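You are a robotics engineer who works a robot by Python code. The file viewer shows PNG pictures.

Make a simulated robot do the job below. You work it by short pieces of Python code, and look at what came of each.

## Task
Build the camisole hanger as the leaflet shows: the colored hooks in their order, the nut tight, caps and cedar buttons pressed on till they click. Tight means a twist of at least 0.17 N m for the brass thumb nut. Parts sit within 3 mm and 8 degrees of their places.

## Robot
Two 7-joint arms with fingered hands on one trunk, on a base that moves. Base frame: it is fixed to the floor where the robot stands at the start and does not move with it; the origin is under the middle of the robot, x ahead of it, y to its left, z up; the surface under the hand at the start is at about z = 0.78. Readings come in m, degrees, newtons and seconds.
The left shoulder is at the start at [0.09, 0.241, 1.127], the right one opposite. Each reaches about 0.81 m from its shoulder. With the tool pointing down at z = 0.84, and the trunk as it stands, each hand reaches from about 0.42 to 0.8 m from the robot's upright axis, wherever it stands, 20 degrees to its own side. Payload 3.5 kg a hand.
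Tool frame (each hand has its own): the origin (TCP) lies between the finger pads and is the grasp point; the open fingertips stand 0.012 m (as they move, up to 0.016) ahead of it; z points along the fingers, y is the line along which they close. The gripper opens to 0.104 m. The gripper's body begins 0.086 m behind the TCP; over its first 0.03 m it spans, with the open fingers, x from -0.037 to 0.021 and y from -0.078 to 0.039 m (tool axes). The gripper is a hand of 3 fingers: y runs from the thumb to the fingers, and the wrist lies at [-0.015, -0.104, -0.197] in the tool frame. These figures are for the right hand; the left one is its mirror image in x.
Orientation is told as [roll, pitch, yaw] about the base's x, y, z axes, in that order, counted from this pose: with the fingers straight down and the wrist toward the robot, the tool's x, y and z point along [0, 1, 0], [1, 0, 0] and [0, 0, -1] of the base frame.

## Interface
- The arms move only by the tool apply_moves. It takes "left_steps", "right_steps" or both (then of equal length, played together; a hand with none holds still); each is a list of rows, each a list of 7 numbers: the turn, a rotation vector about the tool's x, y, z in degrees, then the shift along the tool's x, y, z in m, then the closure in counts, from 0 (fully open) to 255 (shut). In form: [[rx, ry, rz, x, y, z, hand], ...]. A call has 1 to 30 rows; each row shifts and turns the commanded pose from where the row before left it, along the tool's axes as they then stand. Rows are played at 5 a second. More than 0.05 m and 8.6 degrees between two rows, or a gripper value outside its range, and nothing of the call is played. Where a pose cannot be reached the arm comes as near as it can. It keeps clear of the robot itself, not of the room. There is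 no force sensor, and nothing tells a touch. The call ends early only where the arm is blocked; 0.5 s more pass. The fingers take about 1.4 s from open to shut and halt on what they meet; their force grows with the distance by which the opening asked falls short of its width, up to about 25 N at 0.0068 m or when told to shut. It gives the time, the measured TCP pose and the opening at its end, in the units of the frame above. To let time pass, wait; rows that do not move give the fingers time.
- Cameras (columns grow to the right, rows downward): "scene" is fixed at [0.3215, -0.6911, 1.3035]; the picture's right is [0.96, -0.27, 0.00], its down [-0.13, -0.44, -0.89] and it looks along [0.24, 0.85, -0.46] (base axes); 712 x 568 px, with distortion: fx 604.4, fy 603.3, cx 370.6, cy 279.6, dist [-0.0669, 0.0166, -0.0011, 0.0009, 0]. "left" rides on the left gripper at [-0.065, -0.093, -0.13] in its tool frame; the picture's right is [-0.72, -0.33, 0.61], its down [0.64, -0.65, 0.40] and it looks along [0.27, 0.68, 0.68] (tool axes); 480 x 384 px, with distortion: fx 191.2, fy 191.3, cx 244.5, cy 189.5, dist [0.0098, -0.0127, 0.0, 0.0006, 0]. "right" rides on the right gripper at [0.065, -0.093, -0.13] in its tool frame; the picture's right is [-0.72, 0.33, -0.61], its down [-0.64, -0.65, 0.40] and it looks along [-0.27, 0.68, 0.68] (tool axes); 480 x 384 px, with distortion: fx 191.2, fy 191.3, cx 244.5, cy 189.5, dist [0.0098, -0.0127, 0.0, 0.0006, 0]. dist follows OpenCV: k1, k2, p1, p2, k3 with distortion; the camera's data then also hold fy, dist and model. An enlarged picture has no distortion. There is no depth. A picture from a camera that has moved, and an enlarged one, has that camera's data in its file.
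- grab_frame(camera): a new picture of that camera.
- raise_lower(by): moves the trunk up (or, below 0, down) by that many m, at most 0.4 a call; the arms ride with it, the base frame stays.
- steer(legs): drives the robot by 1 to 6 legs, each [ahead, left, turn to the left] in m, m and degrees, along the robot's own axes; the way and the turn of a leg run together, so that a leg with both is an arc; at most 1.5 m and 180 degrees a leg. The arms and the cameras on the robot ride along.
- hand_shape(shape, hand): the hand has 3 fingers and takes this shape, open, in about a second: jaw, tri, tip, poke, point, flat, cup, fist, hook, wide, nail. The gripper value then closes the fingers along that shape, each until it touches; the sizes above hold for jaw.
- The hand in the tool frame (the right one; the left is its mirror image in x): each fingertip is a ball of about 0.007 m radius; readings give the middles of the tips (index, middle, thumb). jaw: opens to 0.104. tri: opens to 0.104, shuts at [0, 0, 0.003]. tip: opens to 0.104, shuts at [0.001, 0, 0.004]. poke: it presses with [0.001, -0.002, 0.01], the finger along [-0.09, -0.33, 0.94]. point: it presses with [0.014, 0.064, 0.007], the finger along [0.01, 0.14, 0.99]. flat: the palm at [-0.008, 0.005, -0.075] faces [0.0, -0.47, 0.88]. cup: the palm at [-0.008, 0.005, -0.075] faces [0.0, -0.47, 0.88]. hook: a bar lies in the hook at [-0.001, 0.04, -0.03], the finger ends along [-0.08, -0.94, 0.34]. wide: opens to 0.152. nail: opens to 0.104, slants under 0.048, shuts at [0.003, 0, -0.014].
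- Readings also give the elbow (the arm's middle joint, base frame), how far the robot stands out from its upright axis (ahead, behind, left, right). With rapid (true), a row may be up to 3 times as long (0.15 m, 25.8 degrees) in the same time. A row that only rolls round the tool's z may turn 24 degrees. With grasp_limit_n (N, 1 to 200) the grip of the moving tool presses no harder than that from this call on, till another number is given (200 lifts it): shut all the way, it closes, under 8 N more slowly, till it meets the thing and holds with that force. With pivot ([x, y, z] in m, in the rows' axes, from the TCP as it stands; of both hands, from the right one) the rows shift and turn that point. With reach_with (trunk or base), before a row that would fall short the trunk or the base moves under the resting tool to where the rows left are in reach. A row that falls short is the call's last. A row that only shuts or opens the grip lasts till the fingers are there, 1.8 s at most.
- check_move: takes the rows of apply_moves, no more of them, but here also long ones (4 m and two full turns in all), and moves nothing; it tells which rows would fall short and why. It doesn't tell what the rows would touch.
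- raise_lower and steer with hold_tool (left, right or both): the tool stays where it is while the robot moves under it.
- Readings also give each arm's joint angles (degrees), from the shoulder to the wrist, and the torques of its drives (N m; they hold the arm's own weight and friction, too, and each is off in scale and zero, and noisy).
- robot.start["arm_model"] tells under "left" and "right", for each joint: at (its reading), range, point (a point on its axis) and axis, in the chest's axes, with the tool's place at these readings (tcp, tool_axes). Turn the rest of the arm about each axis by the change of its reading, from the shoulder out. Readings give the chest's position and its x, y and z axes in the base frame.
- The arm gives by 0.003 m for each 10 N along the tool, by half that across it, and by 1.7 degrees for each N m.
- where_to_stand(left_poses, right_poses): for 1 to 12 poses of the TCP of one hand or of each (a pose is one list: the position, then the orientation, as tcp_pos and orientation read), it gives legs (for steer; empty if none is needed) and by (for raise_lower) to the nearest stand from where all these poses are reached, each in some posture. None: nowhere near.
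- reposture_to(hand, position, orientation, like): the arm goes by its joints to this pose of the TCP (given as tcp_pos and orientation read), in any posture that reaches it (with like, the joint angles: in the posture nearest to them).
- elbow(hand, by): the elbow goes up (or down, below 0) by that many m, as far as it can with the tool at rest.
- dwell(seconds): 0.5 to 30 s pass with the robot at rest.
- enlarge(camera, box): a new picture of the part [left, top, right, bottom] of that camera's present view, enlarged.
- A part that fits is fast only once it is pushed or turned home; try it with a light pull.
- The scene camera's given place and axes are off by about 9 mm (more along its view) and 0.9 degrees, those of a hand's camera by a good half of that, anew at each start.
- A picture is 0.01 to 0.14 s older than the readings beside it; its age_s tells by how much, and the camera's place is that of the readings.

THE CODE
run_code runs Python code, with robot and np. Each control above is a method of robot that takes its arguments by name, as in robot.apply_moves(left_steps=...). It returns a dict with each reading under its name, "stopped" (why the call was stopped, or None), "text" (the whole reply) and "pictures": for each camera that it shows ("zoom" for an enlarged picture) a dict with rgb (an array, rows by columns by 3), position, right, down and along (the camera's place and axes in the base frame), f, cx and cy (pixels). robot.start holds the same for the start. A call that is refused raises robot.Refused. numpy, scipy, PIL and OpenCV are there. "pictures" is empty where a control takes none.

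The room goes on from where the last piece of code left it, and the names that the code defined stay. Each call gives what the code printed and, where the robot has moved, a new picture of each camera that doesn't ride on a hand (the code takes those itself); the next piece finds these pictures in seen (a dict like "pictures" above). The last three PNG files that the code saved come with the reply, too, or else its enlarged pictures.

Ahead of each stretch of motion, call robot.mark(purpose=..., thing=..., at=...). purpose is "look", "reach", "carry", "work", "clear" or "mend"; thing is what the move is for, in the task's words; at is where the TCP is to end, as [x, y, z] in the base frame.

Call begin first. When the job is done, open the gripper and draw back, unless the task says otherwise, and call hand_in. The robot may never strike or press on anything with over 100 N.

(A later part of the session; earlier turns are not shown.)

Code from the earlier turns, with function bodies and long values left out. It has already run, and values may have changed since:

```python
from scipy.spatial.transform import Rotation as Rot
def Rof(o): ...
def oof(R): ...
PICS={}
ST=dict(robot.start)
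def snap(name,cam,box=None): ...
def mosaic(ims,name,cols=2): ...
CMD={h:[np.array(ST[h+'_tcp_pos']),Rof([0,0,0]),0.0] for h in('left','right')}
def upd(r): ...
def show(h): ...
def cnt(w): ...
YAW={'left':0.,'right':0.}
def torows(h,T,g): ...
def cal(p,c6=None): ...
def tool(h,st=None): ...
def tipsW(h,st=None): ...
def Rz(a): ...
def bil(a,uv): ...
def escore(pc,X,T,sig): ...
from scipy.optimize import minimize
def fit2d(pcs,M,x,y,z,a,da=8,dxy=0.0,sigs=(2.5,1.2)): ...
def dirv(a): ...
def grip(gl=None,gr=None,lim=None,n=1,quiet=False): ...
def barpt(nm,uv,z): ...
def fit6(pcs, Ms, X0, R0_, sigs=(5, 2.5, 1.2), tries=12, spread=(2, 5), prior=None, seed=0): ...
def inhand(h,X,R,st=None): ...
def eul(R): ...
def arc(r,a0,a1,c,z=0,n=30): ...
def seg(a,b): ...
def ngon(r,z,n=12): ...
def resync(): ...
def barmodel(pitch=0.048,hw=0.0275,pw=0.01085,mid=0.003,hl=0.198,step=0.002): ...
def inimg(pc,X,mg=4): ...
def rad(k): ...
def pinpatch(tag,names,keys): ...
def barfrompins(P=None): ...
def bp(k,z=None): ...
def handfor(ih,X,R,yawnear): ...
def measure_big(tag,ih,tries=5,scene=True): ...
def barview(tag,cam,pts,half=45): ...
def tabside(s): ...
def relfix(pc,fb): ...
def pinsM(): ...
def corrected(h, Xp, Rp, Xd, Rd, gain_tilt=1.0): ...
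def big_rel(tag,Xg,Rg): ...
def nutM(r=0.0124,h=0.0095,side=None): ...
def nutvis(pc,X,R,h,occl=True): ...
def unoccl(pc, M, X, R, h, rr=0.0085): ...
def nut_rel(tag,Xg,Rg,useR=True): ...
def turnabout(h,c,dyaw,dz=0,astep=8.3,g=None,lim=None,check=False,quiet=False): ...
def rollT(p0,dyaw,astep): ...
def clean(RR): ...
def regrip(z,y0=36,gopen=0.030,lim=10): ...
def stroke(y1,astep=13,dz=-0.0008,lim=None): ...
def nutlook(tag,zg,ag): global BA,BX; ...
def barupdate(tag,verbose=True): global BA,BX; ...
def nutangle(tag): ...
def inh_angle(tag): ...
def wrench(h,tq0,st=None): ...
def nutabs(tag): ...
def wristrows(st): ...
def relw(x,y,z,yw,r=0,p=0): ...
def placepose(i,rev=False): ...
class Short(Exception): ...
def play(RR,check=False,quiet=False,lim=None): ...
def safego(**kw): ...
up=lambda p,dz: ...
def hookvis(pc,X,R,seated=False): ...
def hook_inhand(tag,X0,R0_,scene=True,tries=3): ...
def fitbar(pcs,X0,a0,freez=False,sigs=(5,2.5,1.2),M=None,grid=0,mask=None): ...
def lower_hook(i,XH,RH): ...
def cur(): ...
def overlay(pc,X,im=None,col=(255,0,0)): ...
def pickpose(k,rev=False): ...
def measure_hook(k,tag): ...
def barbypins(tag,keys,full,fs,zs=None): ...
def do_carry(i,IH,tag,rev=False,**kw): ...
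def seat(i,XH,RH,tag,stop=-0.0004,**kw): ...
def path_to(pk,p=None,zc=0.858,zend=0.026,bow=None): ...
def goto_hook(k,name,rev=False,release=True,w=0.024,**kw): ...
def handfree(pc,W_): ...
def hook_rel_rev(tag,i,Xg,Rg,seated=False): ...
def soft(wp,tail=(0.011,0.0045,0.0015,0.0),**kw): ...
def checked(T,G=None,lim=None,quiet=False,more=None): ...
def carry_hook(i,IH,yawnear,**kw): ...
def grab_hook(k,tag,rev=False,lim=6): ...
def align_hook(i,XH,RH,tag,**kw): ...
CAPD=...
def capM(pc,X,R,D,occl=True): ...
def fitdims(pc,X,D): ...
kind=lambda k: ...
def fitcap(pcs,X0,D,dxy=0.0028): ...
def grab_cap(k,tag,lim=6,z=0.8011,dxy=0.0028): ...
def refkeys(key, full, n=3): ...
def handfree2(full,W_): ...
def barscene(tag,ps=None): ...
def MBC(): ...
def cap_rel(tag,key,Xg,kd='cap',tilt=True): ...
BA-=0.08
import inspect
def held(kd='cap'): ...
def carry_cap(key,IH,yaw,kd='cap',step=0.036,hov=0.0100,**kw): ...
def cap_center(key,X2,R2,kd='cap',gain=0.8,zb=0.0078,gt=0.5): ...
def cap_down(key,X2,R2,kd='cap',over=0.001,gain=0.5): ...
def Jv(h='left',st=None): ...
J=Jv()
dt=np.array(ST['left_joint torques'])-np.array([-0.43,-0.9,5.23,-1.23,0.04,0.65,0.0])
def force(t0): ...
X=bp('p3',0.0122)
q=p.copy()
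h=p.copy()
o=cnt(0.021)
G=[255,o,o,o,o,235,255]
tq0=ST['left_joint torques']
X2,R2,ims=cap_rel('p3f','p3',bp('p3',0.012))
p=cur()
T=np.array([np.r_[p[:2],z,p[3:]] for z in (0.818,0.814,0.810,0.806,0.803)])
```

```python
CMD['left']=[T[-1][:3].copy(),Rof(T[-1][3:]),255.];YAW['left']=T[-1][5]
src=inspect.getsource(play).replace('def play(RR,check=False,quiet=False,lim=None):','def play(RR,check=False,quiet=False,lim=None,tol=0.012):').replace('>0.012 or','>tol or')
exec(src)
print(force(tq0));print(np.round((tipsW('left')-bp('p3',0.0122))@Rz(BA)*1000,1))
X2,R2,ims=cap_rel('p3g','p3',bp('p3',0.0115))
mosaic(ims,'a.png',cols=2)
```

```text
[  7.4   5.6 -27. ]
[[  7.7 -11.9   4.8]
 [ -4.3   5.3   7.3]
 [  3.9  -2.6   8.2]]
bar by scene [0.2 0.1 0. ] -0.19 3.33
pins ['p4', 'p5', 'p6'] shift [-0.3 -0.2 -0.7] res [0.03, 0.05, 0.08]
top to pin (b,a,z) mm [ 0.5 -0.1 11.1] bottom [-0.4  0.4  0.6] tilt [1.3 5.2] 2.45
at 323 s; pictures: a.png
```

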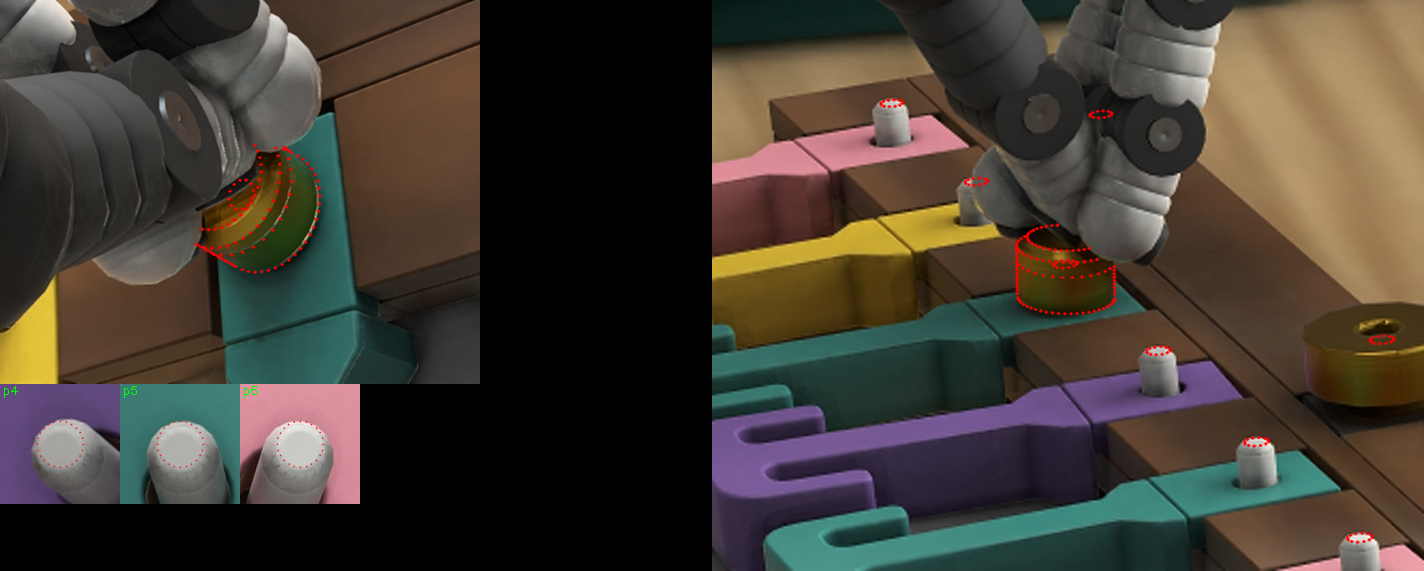

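```python
p=cur();p[:2]=(bp('p3')-Rof([0,0,35])@[0,0.001,0])[:2]
T=np.array([np.r_[p[:2],z,p[3:]] for z in (0.809,0.816,0.821,0.823,0.823)])
play({'left':torows('left',T,[255,255,240,cnt(0.024),cnt(0.024)])},lim=6)
X2,R2,ims=cap_rel('p3h','p3',bp('p3',0.011))
mosaic(ims+[PICS['p3hh']['rgb'],PICS['p3hs']['rgb']],'a.png',cols=2)
```

```text
left t=324.2 [0.3387 0.7688 0.823 ] [0.3, -0.1, 35.2] w 0.0226 | minus cmd mm [-0.  -1.7  0. ] cmd ori [ 0.  0. 35.] 
   q [108.4, 110.7, -115.3, 67.4, 98.4, -34.7, -5.7] elbow [0.0564, 0.5328, 1.107] 
   tips [[-0.0096, 0.0191, 0.004], [0.0086, 0.0186, 0.0038], [0.0005, -0.0197, 0.0029]] tq [-0.74, -1.59, 5.46, -1.09, 0.07, 0.67, 0.01]
bar by scene [0.1 0.2 0. ] -0.21 3.3
pins ['p4', 'p5', 'p6'] shift [ 1.4 -1.4 -0.5] res [0.02, 0.02, 0.03]
top to pin (b,a,z) mm [-0.7  0.2 12.5] bottom [-0.7  0.5  2. ] tilt [1.3 0.6] 3.49
at 324 s; pictures: scene, a.png
```

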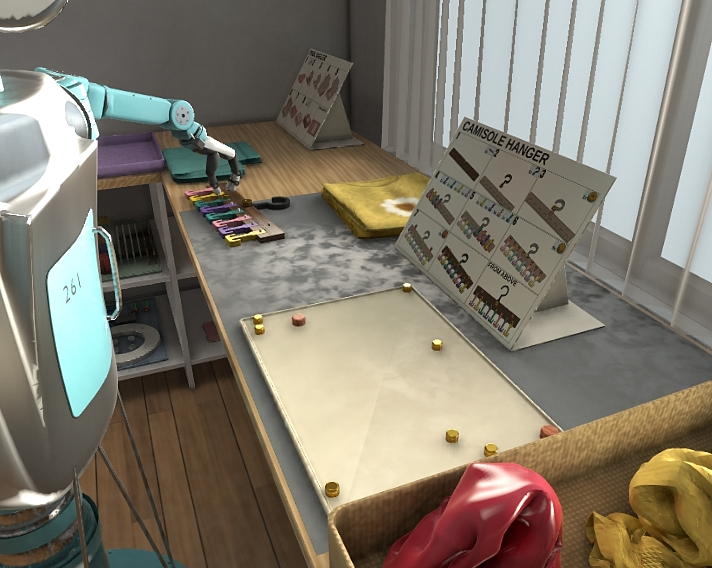

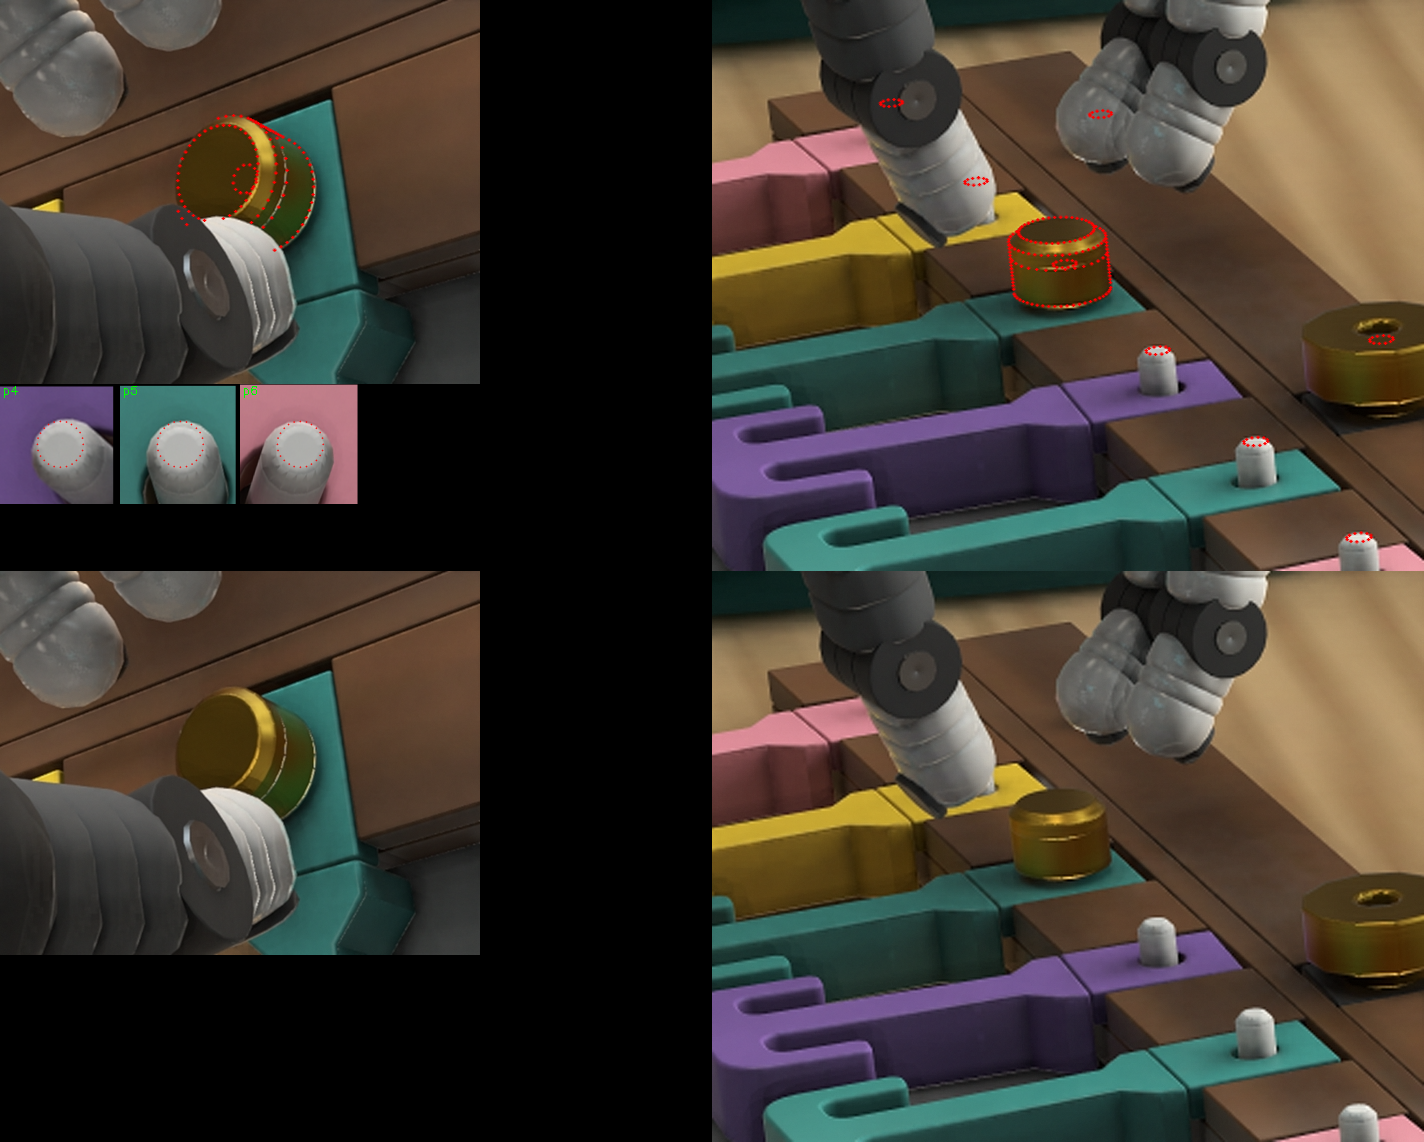

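```python
robot.mark(purpose='work',thing='light pull on the brass cap (third hook)',at=[*map(float,bp('p3',0.0155))])
p=cur();pt,Rt=tool('left');p[:2]=(X2-0.7*(pt-CMD['left'][0])-CMD['left'][1]@[0,0.001,0])[:2];p[2]=0.8075
o=CMD['left'][2]
play({'left':torows('left',np.array([up(p,0.010),up(p,0.004),up(p,0.001),p]),None)},quiet=True)
grip(gl=255,lim=5)
tq0=ST['left_joint torques']
Xa,Ra,ims=cap_rel('p3i','p3',bp('p3',0.012))
play({'left':torows('left',np.array([up(p,0.002),up(p,0.004)]),None)})
Xb_,Rb_,ims2=cap_rel('p3j','p3',bp('p3',0.014));print(force(tq0))
mosaic(ims+ims2,'a.png',cols=2)
```

```text
left t=326.4 [0.3376 0.7716 0.8074] [0.3, -0.2, 35.1] w 0.0078 | minus cmd mm [-0.4 -0.2 -0.1] cmd ori [ 0.  0. 35.] 
   q [110.3, 109.5, -120.2, 65.2, 101.5, -32.1, -7.9] elbow [0.0587, 0.5337, 1.1019] 
   tips [[-0.0084, 0.0129, 0.004], [0.0083, 0.0111, 0.0044], [-0.0001, -0.0119, 0.0029]] tq [-0.52, -1.84, 4.9, -1.32, 0.06, 0.77, -0.04]
bar by scene [0.1 0.2 0. ] -0.21 3.15
pins ['p4', 'p5', 'p6'] shift [ 0.5 -0.6  0.5] res [0.09, 0.04, 0.13]
top to pin (b,a,z) mm [ 0.1  0.4 12.4] bottom [0.1 0.6 1.9] tilt [0.7 0.3] 2.98
left t=327.1 [0.3381 0.7719 0.8099] [0.3, -0.2, 35.1] w 0.0077 | minus cmd mm [ 0.1  0.1 -1.6] cmd ori [ 0.  0. 35.] 
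   q [109.7, 109.8, -119.0, 65.7, 100.9, -32.6, -7.5] elbow [0.0589, 0.5327, 1.1026] 
   tips [[-0.0084, 0.0105, 0.0058], [0.0088, 0.0116, 0.0028], [-0.0001, -0.0119, 0.0029]] tq [-0.66, -1.55, 5.16, -1.33, 0.06, 0.6, 0.01]
bar by scene [0.1 0.2 0. ] -0.21 3.18
pins ['p4', 'p5', 'p6'] shift [ 0.6 -1.4  1. ] res [0.02, 0.09, 0.08]
top to pin (b,a,z) mm [-0.   0.1 16.1] bottom [-0.4  0.7  5.6] tilt [2.6 3.2] 3.3
[-1.3 -1.2  1.9]
at 327 s; pictures: scene, a.png
```

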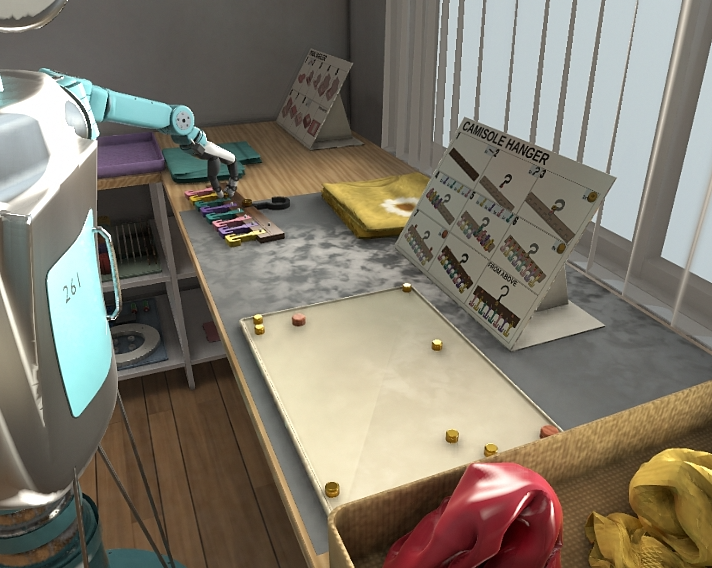

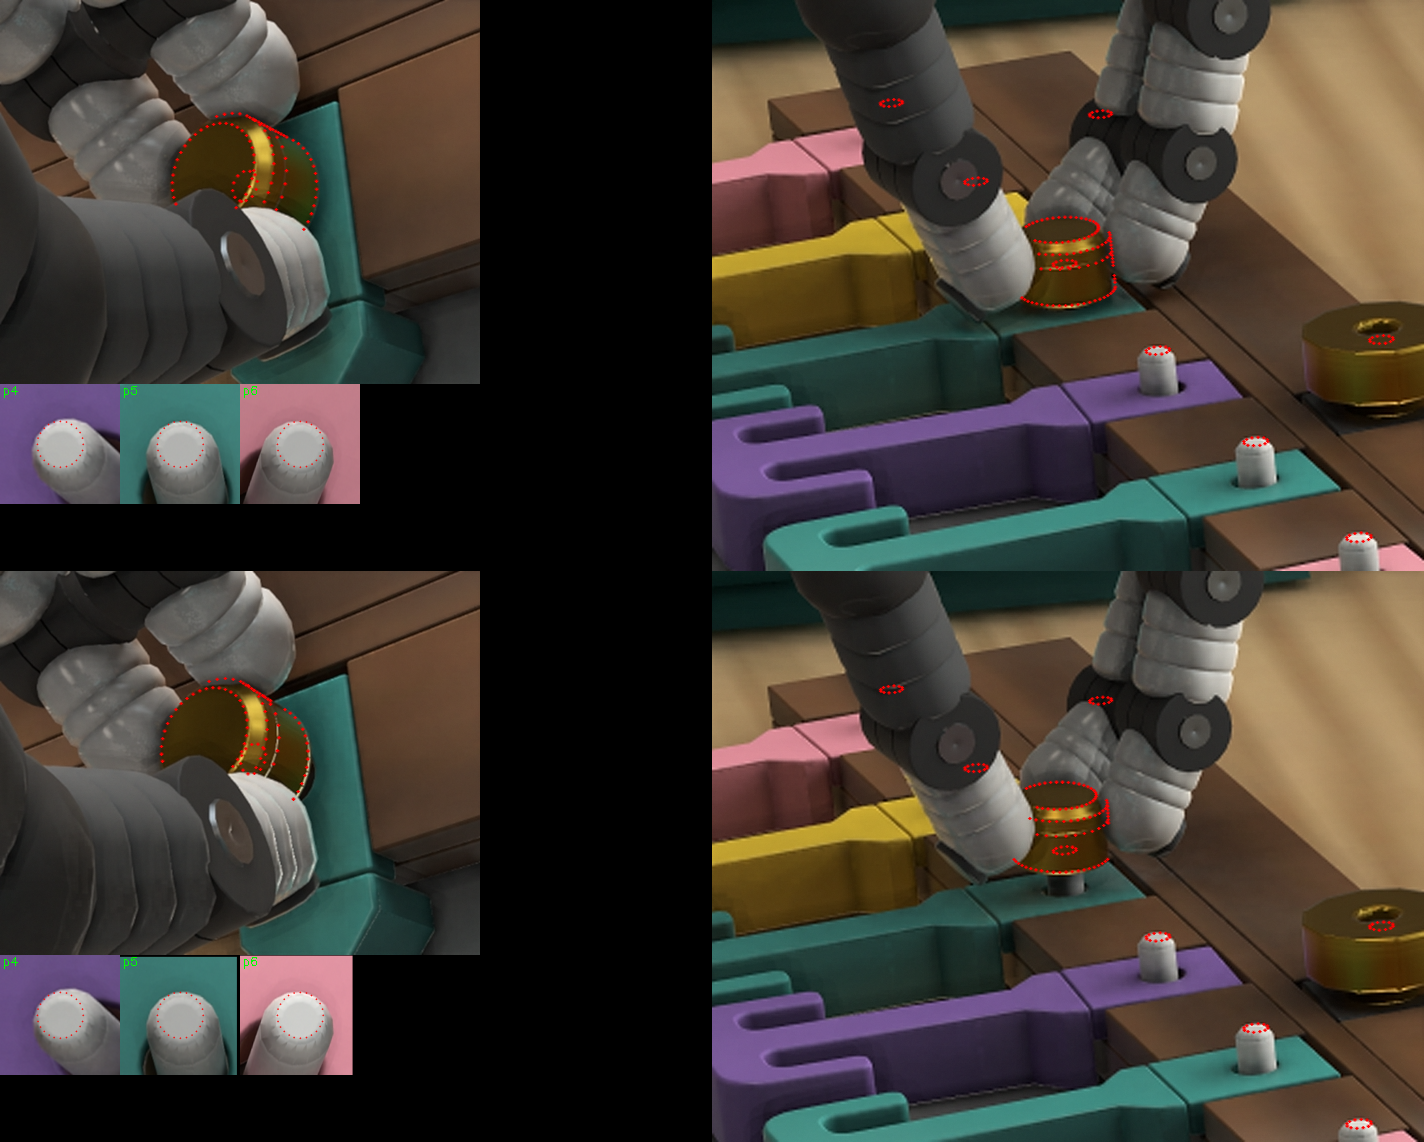

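```python
robot.mark(purpose='work',thing='set the brass cap back on its pin and press it home',at=[*map(float,bp('p3',0.0205))])
p=cur();p[:3]+=Rz(BA)@[0.0002,-0.0004,0]
play({'left':torows('left',np.array([up(p,0.0025),up(p,0.0025),up(p,0.0),up(p,-0.003),up(p,-0.0055)]),None)})
Xa,Ra,ims=cap_rel('p3k','p3',bp('p3',0.0125))
assert (Xa-bp('p3',0))[2]<0.0133
p=cur();o=cnt(0.021)
play({'left':torows('left',np.array([p,up(p,0.003),up(p,0.012),up(p,0.021),up(p,0.024)]),[o]*5)},quiet=True)
upd(robot.hand_shape(shape='poke',hand='left'));CMD['left'][2]=0;show('left')
print(np.round((tipsW('left')-bp('p3',0.0125))@Rz(BA)*1000,1))
X2,R2,ims=cap_rel('p3l','p3',bp('p3',0.0125))
mosaic(ims,'a.png',cols=2)
```

```text
left t=328.5 [0.3371 0.7713 0.8069] [0.0, -0.3, 35.2] w 0.0076 | minus cmd mm [-1.2 -0.2  0.9] cmd ori [ 0.  0. 35.] 
   q [110.4, 109.3, -120.7, 65.0, 102.0, -31.6, -8.1] elbow [0.0611, 0.5334, 1.1019] 
   tips [[-0.0084, 0.0105, 0.0058], [0.0093, 0.0099, 0.0036], [0.0012, -0.012, 0.0031]] tq [-0.33, -2.78, 4.09, -0.86, 0.08, 0.62, 0.03]
bar by scene [-0.1  0.3  0. ] -0.13 3.12
pins ['p4', 'p5', 'p6'] shift [0.9 0.1 1.4] res [0.01, 0.05, 0.05]
top to pin (b,a,z) mm [ 0.1  0.  12.7] bottom [-0.4  0.3  2.2] tilt [0.6 2.9] 2.54
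left t=332.3 [0.3376 0.77   0.8281] [0.2, -0.2, 35.1] w 0.0 | minus cmd mm [-0.7 -1.5 -1.9] cmd ori [ 0.  0. 35.] 
   q [107.4, 110.8, -113.8, 67.3, 98.7, -35.5, -6.0] elbow [0.0548, 0.5336, 1.1041] 
   tips [[-0.0004, 0.0041, 0.0039], [0.009, -0.0042, -0.0428], [-0.0104, 0.0001, -0.0363]] tq [-0.13, -1.14, 5.02, -1.4, 0.04, 0.58, -0.03]
[[  1.9   0.5  17. ]
 [ -9.2   6.3  63.7]
 [  1.4 -10.5  57.2]]
bar by scene [-0.1  0.3  0. ] -0.14 3.5
pins ['p4', 'p5', 'p6'] shift [-0.1 -0.5  0.1] res [0.09, 0.03, 0.11]
top to pin (b,a,z) mm [ 0.1  0.3 12.2] bottom [0.2 0.5 1.7] tilt [ 1.4 -0.5] 3.02
at 332 s; pictures: scene, a.png
```

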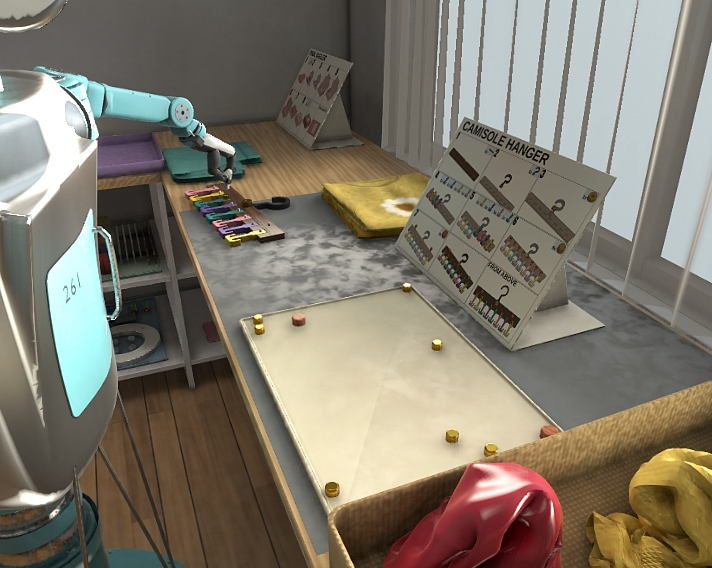

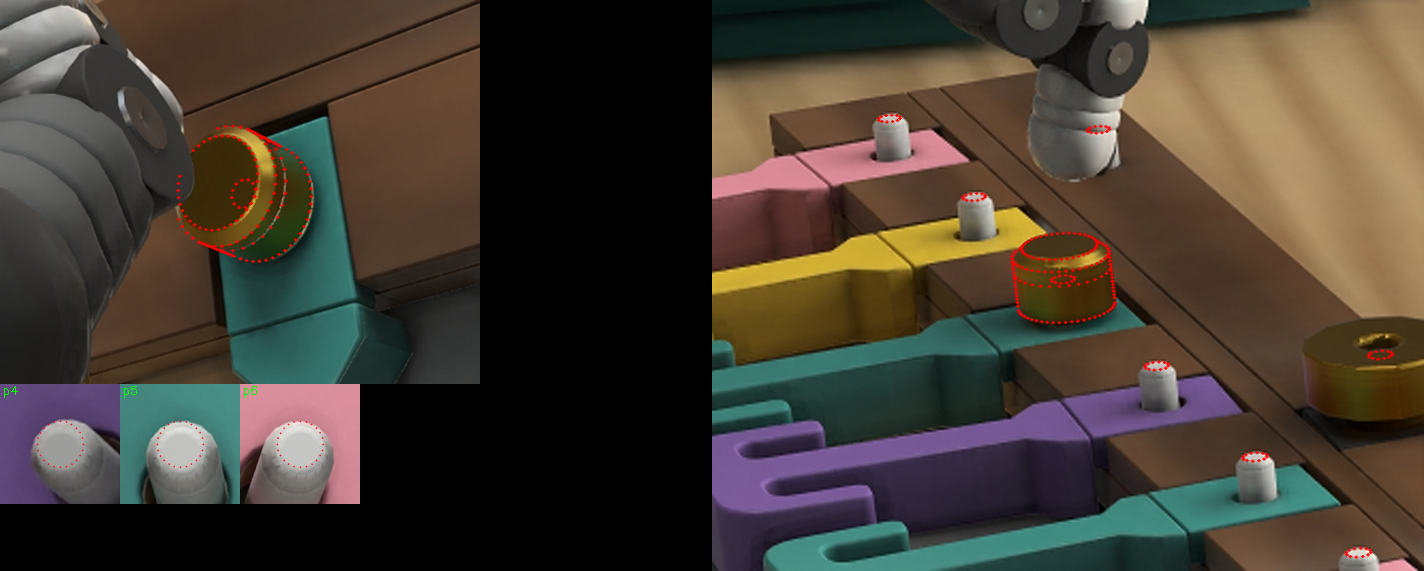

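```python
tq0=ST['left_joint torques']
p=cur();d=bp('p3')-tipsW('left')[0];p[:2]+=0.8*d[:2]
zc=0.8072+0.0109
T=np.array([np.r_[p[:2]+np.array([-0.0013,0.0007])*max(0,zc-z)/0.012,z,p[3:]] for z in (0.825,0.820,0.816,0.811,0.806)])
play({'left':torows('left',T,None)},lim=200,tol=0.03)
print(force(tq0));print(np.round((tipsW('left')-bp('p3',0.0122))@Rz(BA)*1000,1))
X2,R2,ims=cap_rel('p3m','p3',bp('p3',0.0115))
mosaic(ims+[PICS['p3mh']['rgb'],PICS['p3ms']['rgb']],'a.png',cols=2)
```

```text
left t=333.8 [0.3397 0.7722 0.815 ] [-0.3, -1.1, 35.4] w 0.0 | minus cmd mm [4.  0.8 9. ] cmd ori [ 0.  0. 35.] 
   q [109.3, 109.9, -118.7, 65.8, 101.8, -31.8, -7.9] elbow [0.0567, 0.5321, 1.1013] 
   tips [[-0.0029, -0.0032, 0.0022], [0.0095, -0.0045, -0.0472], [-0.0062, -0.0028, -0.0411]] tq [-4.89, 0.11, -2.34, 0.07, -0.43, -1.96, -0.21]
[ -0.6  -1.9 -20.6]
[[-1.5 -2.8  5.9]
 [-7.9  8.3 55.2]
 [-0.9 -5.8 49.2]]
bar by scene [0.1 0.2 0. ] -0.23 3.43
pins ['p4', 'p5', 'p6'] shift [-0.6 -0.4  0.3] res [0.04, 0.05, 0.07]
top to pin (b,a,z) mm [-0.1 -0.9 11.3] bottom [-0.4 -0.1  0.9] tilt [3.8 2.4] 3.12
at 334 s; pictures: scene, a.png
```

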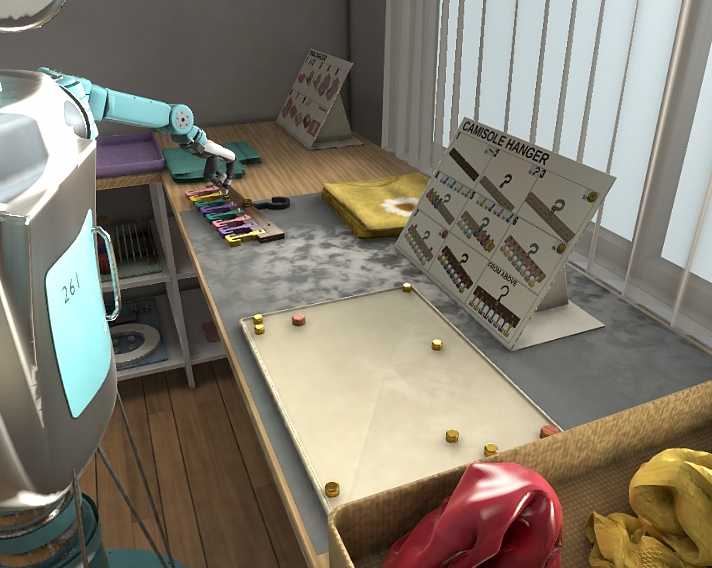

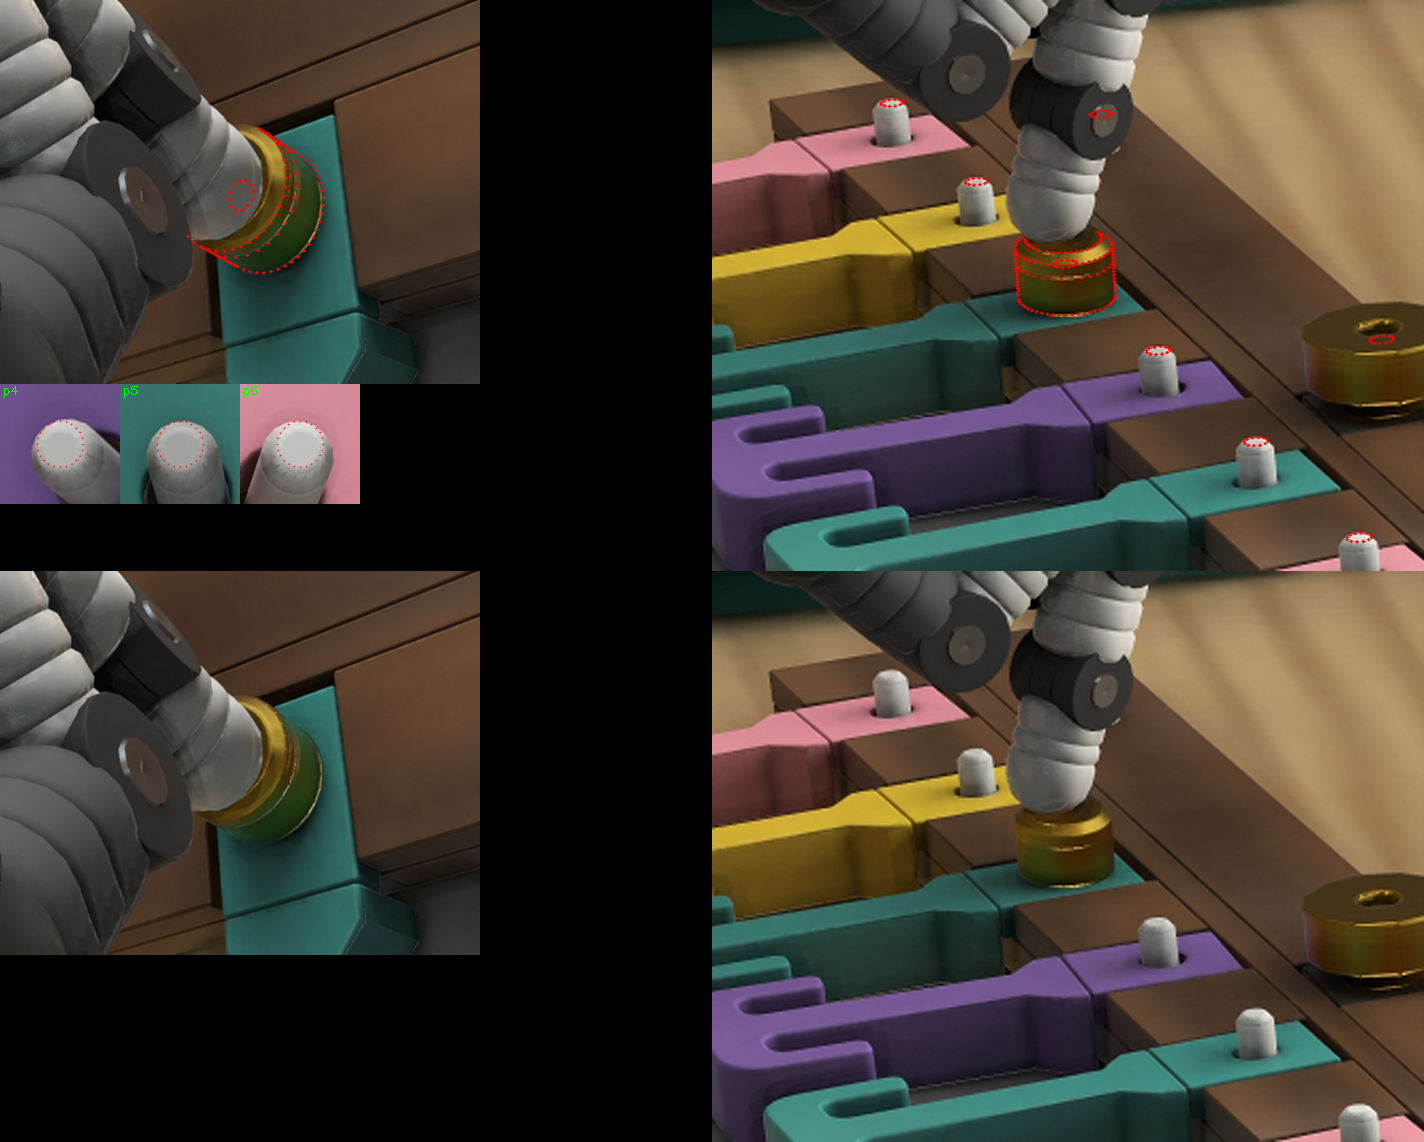

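```python
PTIP=np.array([-0.0004,0.0040,0.0039]);PF=np.array([0.05,-0.29,0.955]);PF/=np.linalg.norm(PF)
def pokeR(yaw,f=None):
    f=PF if f is None else f;ax=np.cross(f,[0,0,1.]);return Rof([0,0,yaw])@Rot.from_rotvec(ax/np.linalg.norm(ax)*np.arccos(f[2])).as_matrix()
def pokepose(Xtip,yaw,frac=1.0):
    R0=Rof([0,0,yaw]);R=R0@Rot.from_rotvec(Rot.from_matrix(R0.T@pokeR(yaw)).as_rotvec()*frac).as_matrix()
    return np.r_[Xtip-R@PTIP,oof(R)]
Xt=bp('p3',0.0122+0.007)
p=cur();T=np.array([up(p,0.007),pokepose(Xt+[0,0,0.002],35,0),pokepose(Xt+[0,0,0.006],35,0.3),pokepose(Xt+[0,0,0.007],35,0.7),pokepose(Xt+[0,0,0.005],35,1.0)])
print(np.round(T,4))
checked(T)
print(np.round((tipsW('left')-bp('p3',0.0122))@Rz(BA)*1000,1))
X2,R2,ims=cap_rel('p3n','p3',bp('p3',0.0115))
mosaic(ims+[PICS['p3nh']['rgb'],PICS['p3ns']['rgb']],'a.png',cols=2)
```

```text
[[  0.3357   0.7714   0.813    0.       0.      34.994 ]
 [  0.336    0.7691   0.8198   0.       0.      35.    ]
 [  0.3357   0.769    0.8234  -0.8752  -5.063   35.0387]
 [  0.3354   0.7688   0.8239  -2.0663 -11.8117  35.2138]
 [  0.3351   0.7687   0.8214  -2.997  -16.8699  35.4445]]
left t=335.3 [0.3355 0.767  0.82  ] [-2.8, -16.7, 35.5] w 0.0 | minus cmd mm [ 0.4 -1.7 -1.4] cmd ori [ -3.  -16.9  35.4] 
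   q [115.4, 121.4, -122.1, 76.4, 100.9, -15.7, -12.5] elbow [0.005, 0.5158, 1.0812] 
   tips [[-0.0024, 0.0007, 0.0035], [0.0095, -0.0045, -0.0472], [-0.0062, -0.0028, -0.0411]] tq [-1.59, -3.75, 5.6, -0.97, 0.15, 0.74, -0.04]
[[ -2.5  -4.7  10.1]
 [-25.7   2.1  56.5]
 [-17.2 -11.8  51.9]]
bar by scene [0.2 0.4 0. ] -0.24 3.44
pins ['p4', 'p5', 'p6'] shift [-0.3 -2.1 -0.7] res [0.05, 0.01, 0.06]
top to pin (b,a,z) mm [-0.6 -0.5 12.5] bottom [-0.7 -0.6  2. ] tilt [-0.6  0.7] 3.11
at 335 s; pictures: scene, a.png
```

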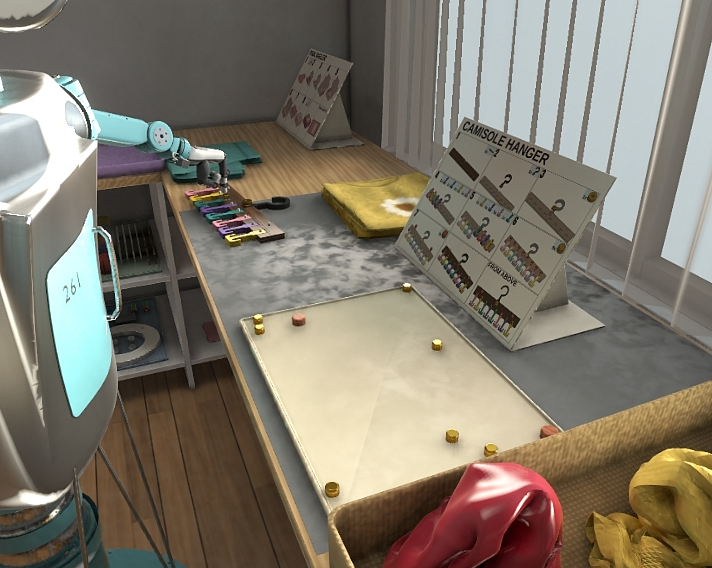

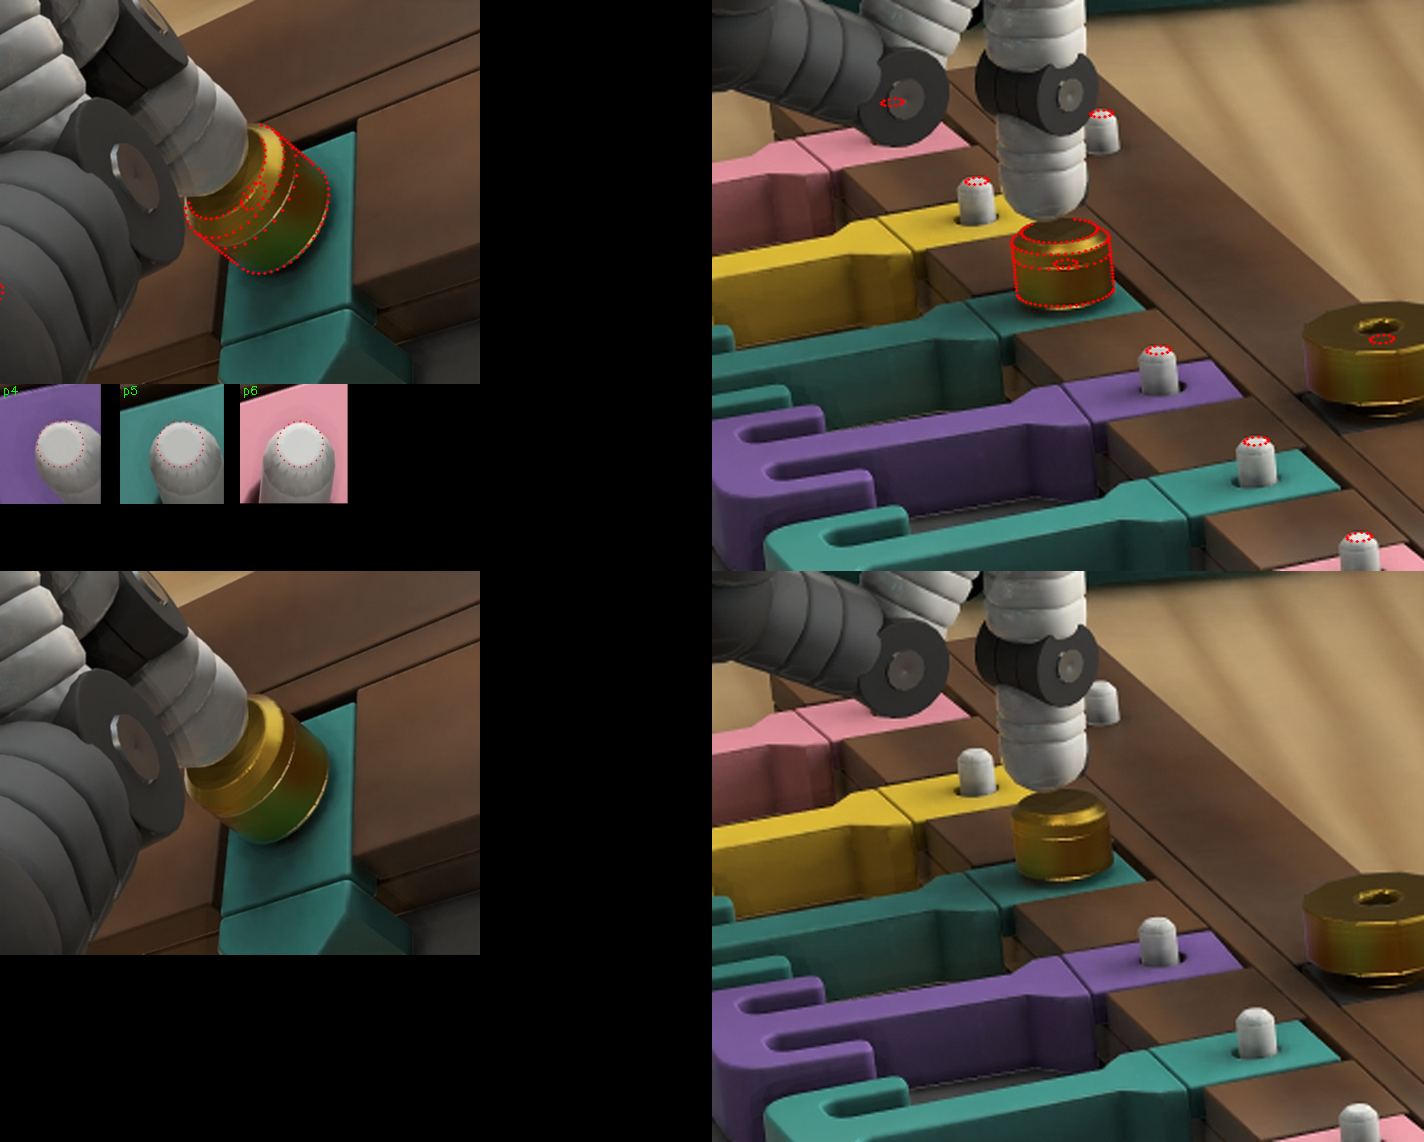

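```python
full=cal(snap('_f','left'));fs=barscene('t');fb,tl=barbypins('t',['p4','p5','p6'],full,fs,zs={})
pr=relfix(cal(PICS['p3nh']),fb);ps=relfix(cal(PICS['p3ns']),fs)
def ballM(pc,X,r=0.0068,dn=np.array([0,0,-1.]),span=95):
    v=X-pc['position'];v/=np.linalg.norm(v);e1=dn-v*(dn@v);e1/=np.linalg.norm(e1);e2=np.cross(v,e1)
    t=np.radians(np.linspace(-span,span,40));return X+r*(np.outer(np.cos(t),e1)+np.outer(np.sin(t),e2)),np.outer(-np.sin(t),e1)+np.outer(np.cos(t),e2)
def fitball(pcs,X0,r=0.0068):
    def sc(v,sig): return -np.mean([escore(pc,*ballM(pc,X0+v/1000,r),sig).mean() for pc in pcs])
    g=np.arange(-3,3.1,1.0);v=np.array(min(([i,j,k] for i in g for j in g for k in g[1:-1]),key=lambda v:sc(np.array(v),3)),float)
    for sig in(3,1.5): v=minimize(sc,v,args=(sig,),method='Nelder-Mead',options=dict(initial_simplex=np.vstack([v,v+np.eye(3)*0.4]))).x
    return X0+v/1000,-sc(v,1.5)
Xt0=tipsW('left')[0];Xt1,s=fitball([pr,ps],Xt0)
print(np.round((Xt0-bp('p3',0.0125))@Rz(BA)*1000,1),np.round((Xt1-bp('p3',0.0125))@Rz(BA)*1000,1),s)
mosaic([overlay(pc,ballM(pc,Xt1)[0]) for pc in (pr,ps)],'a.png',cols=2)
```

```text
pins ['p4', 'p5', 'p6'] shift [-0.3 -2.2 -0.7] res [0.04, 0.02, 0.07]
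[-2.5 -4.7  9.8] [-3.1 -3.9 10.4] 3.9207254636335778
at 335 s; pictures: a.png
```

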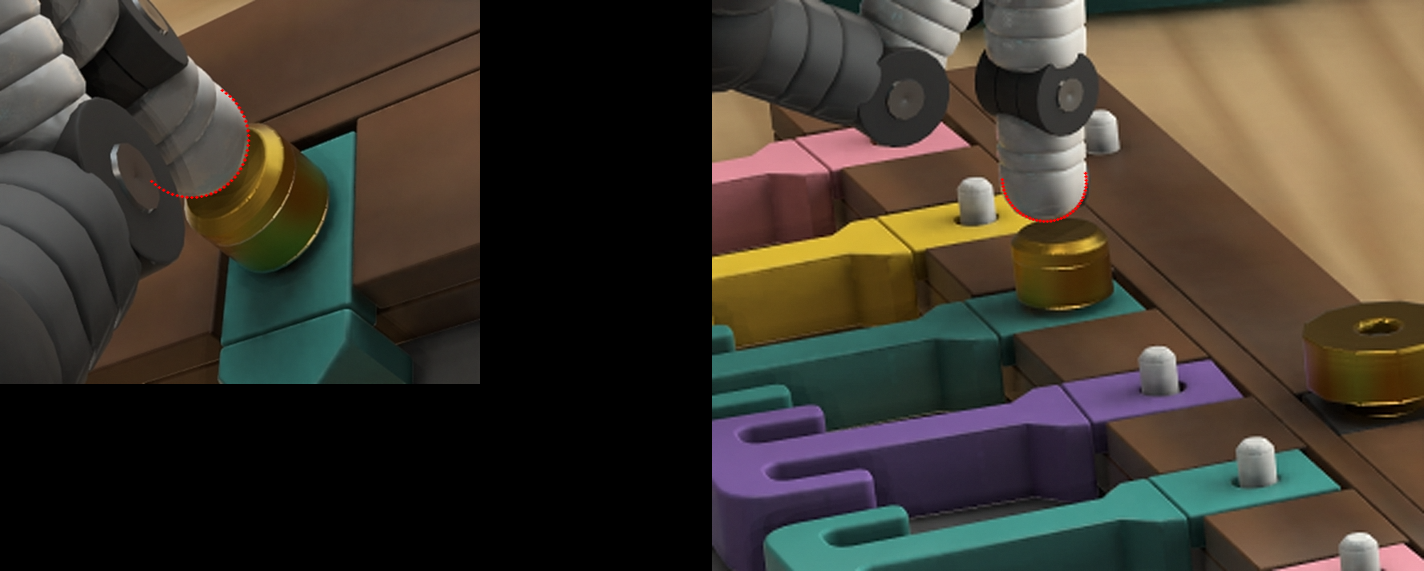

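```python
tq0=ST['left_joint torques']
p=cur();d=bp('p3',0.0125+0.0068)-Xt1;p[:2]+=0.85*d[:2];zc=ST['left_tcp_pos'][2]+d[2];print(zc)
T=np.array([np.r_[p[:2],z,p[3:]] for z in (zc+0.004,zc+0.002,zc-0.002,zc-0.007,zc-0.012)])
play({'left':torows('left',T,None)},tol=0.03)
def press_look(tag,key,kd='cap'):
    print('F',force(tq0),'tip',np.round((tipsW('left')[0]-bp(key,CAPD[kd]['h']))@Rz(BA)*1000,1))
    X2,R2,ims=cap_rel(tag,key,bp(key,CAPD[kd]['h']+0.001),kd)
    mosaic(ims+[PICS[tag+'h']['rgb'],PICS[tag+'s']['rgb']],'a.png',cols=2);return X2,R2
X2,R2=press_look('p3o','p3')
```

```text
0.8164240615619676
left t=336.8 [0.3371 0.773  0.8137] [-3.0, -17.6, 35.4] w 0.0 | minus cmd mm [0.3 0.4 9.3] cmd ori [ -3.  -16.9  35.4] 
   q [121.9, 121.6, -125.2, 73.1, 104.0, -16.9, -19.2] elbow [0.0102, 0.5158, 1.0649] 
   tips [[-0.0023, 0.0003, 0.0023], [0.0095, -0.0045, -0.0472], [-0.0062, -0.0028, -0.0411]] tq [-4.97, -2.44, -2.16, -0.47, -0.39, -2.08, -0.17]
F [  3.9  -0.5 -20.1] tip [-0.1  0.5  6.5]
bar by scene [0.3 0.2 0. ] -0.24 3.35
pins ['p4', 'p5', 'p6'] shift [-0.1 -0.7 -0.2] res [0.06, 0.03, 0.06]
top to pin (b,a,z) mm [ 0.7 -0.4 11.5] bottom [-0.6 -1.   1.1] tilt [-5.3  6.4] 2.96
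at 337 s; pictures: scene, a.png
```

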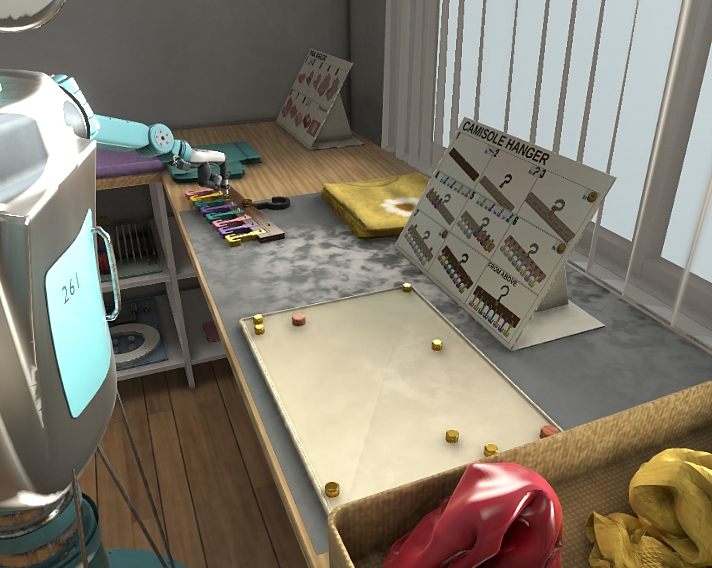

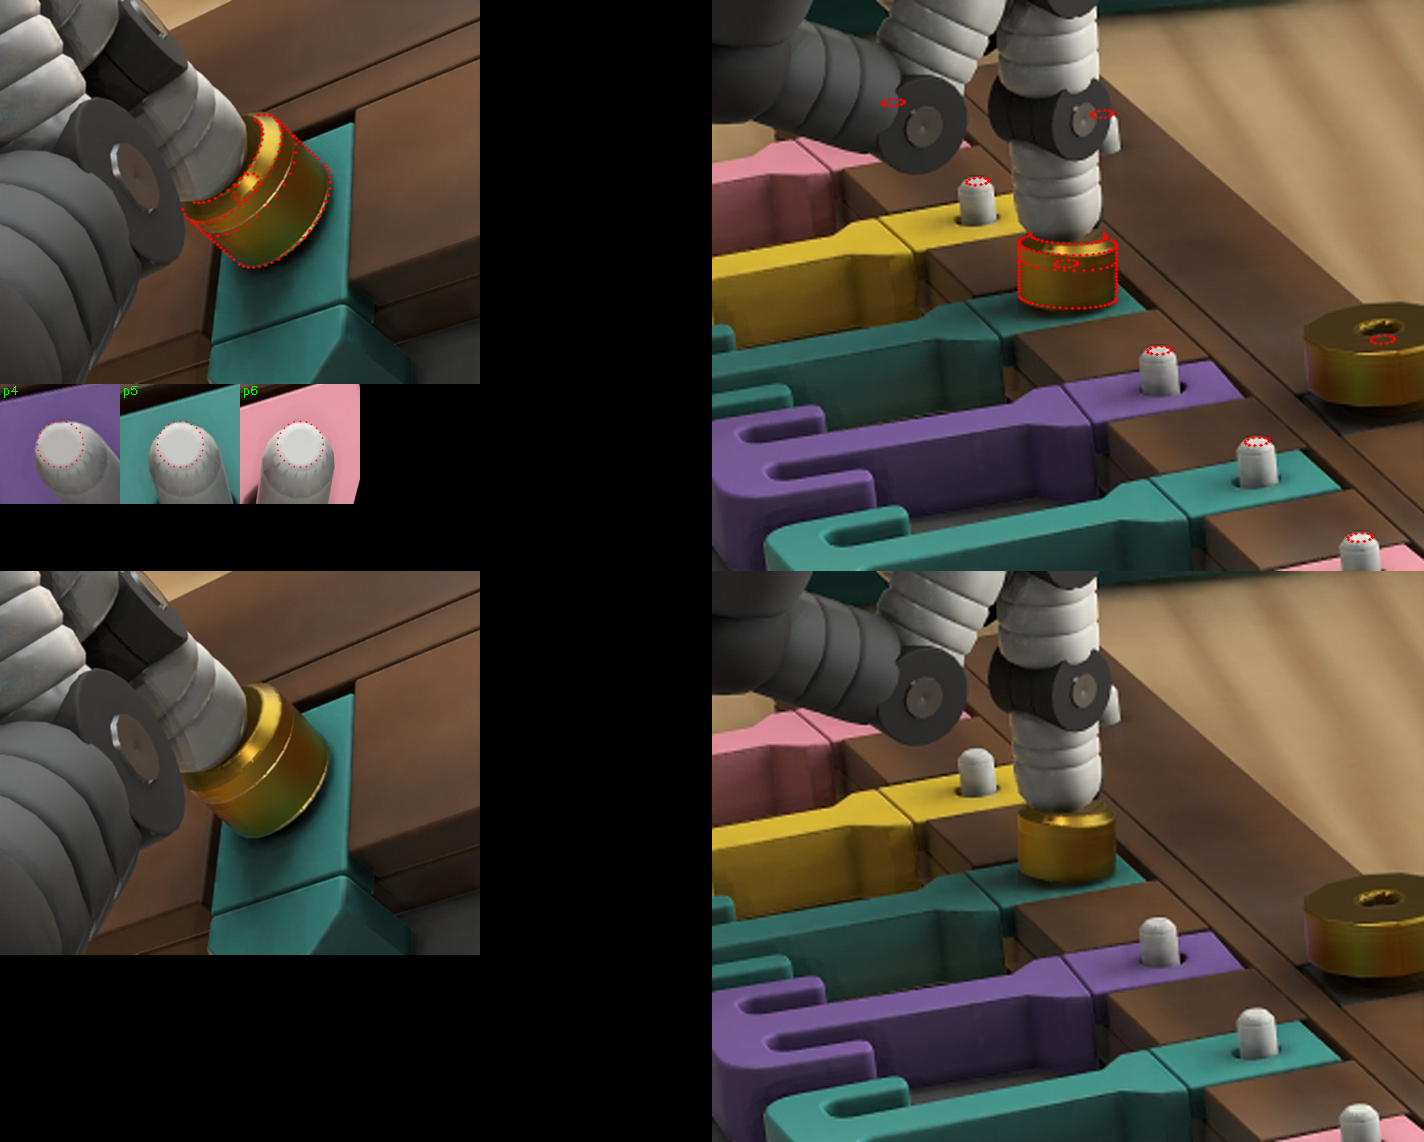

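```python
p=cur();s=np.array([-0.0010,-0.0008,0,0,0,0])
T=np.array([up(p+0.6*s,-0.002),up(p+s,-0.0045),up(p+s,-0.007)])
play({'left':torows('left',T,None)},tol=0.03)
X2,R2=press_look('p3p','p3')
```

```text
left t=337.8 [0.3371 0.7731 0.8137] [-3.2, -18.5, 35.6] w 0.0 | minus cmd mm [ 1.3  1.3 16.3] cmd ori [ -3.  -16.9  35.4] 
   q [123.0, 122.0, -125.7, 72.8, 104.4, -16.4, -20.1] elbow [0.0091, 0.5117, 1.0569] 
   tips [[-0.0016, 0.0005, 0.0032], [0.0095, -0.0045, -0.0472], [-0.0062, -0.0028, -0.0411]] tq [-6.03, -0.42, -7.04, -0.05, -0.71, -3.63, -0.36]
F [  5.2  -2.  -31. ] tip [0.2 1.4 5.7]
bar by scene [0.3 0.2 0. ] -0.24 3.38
pins ['p4', 'p5', 'p6'] shift [-0.  -0.4 -0. ] res [0.07, 0.03, 0.08]
top to pin (b,a,z) mm [ 0.5 -0.  11. ] bottom [-0.5 -0.4  0.5] tilt [-3.6  4.4] 3.12
at 338 s; pictures: scene, a.png
```

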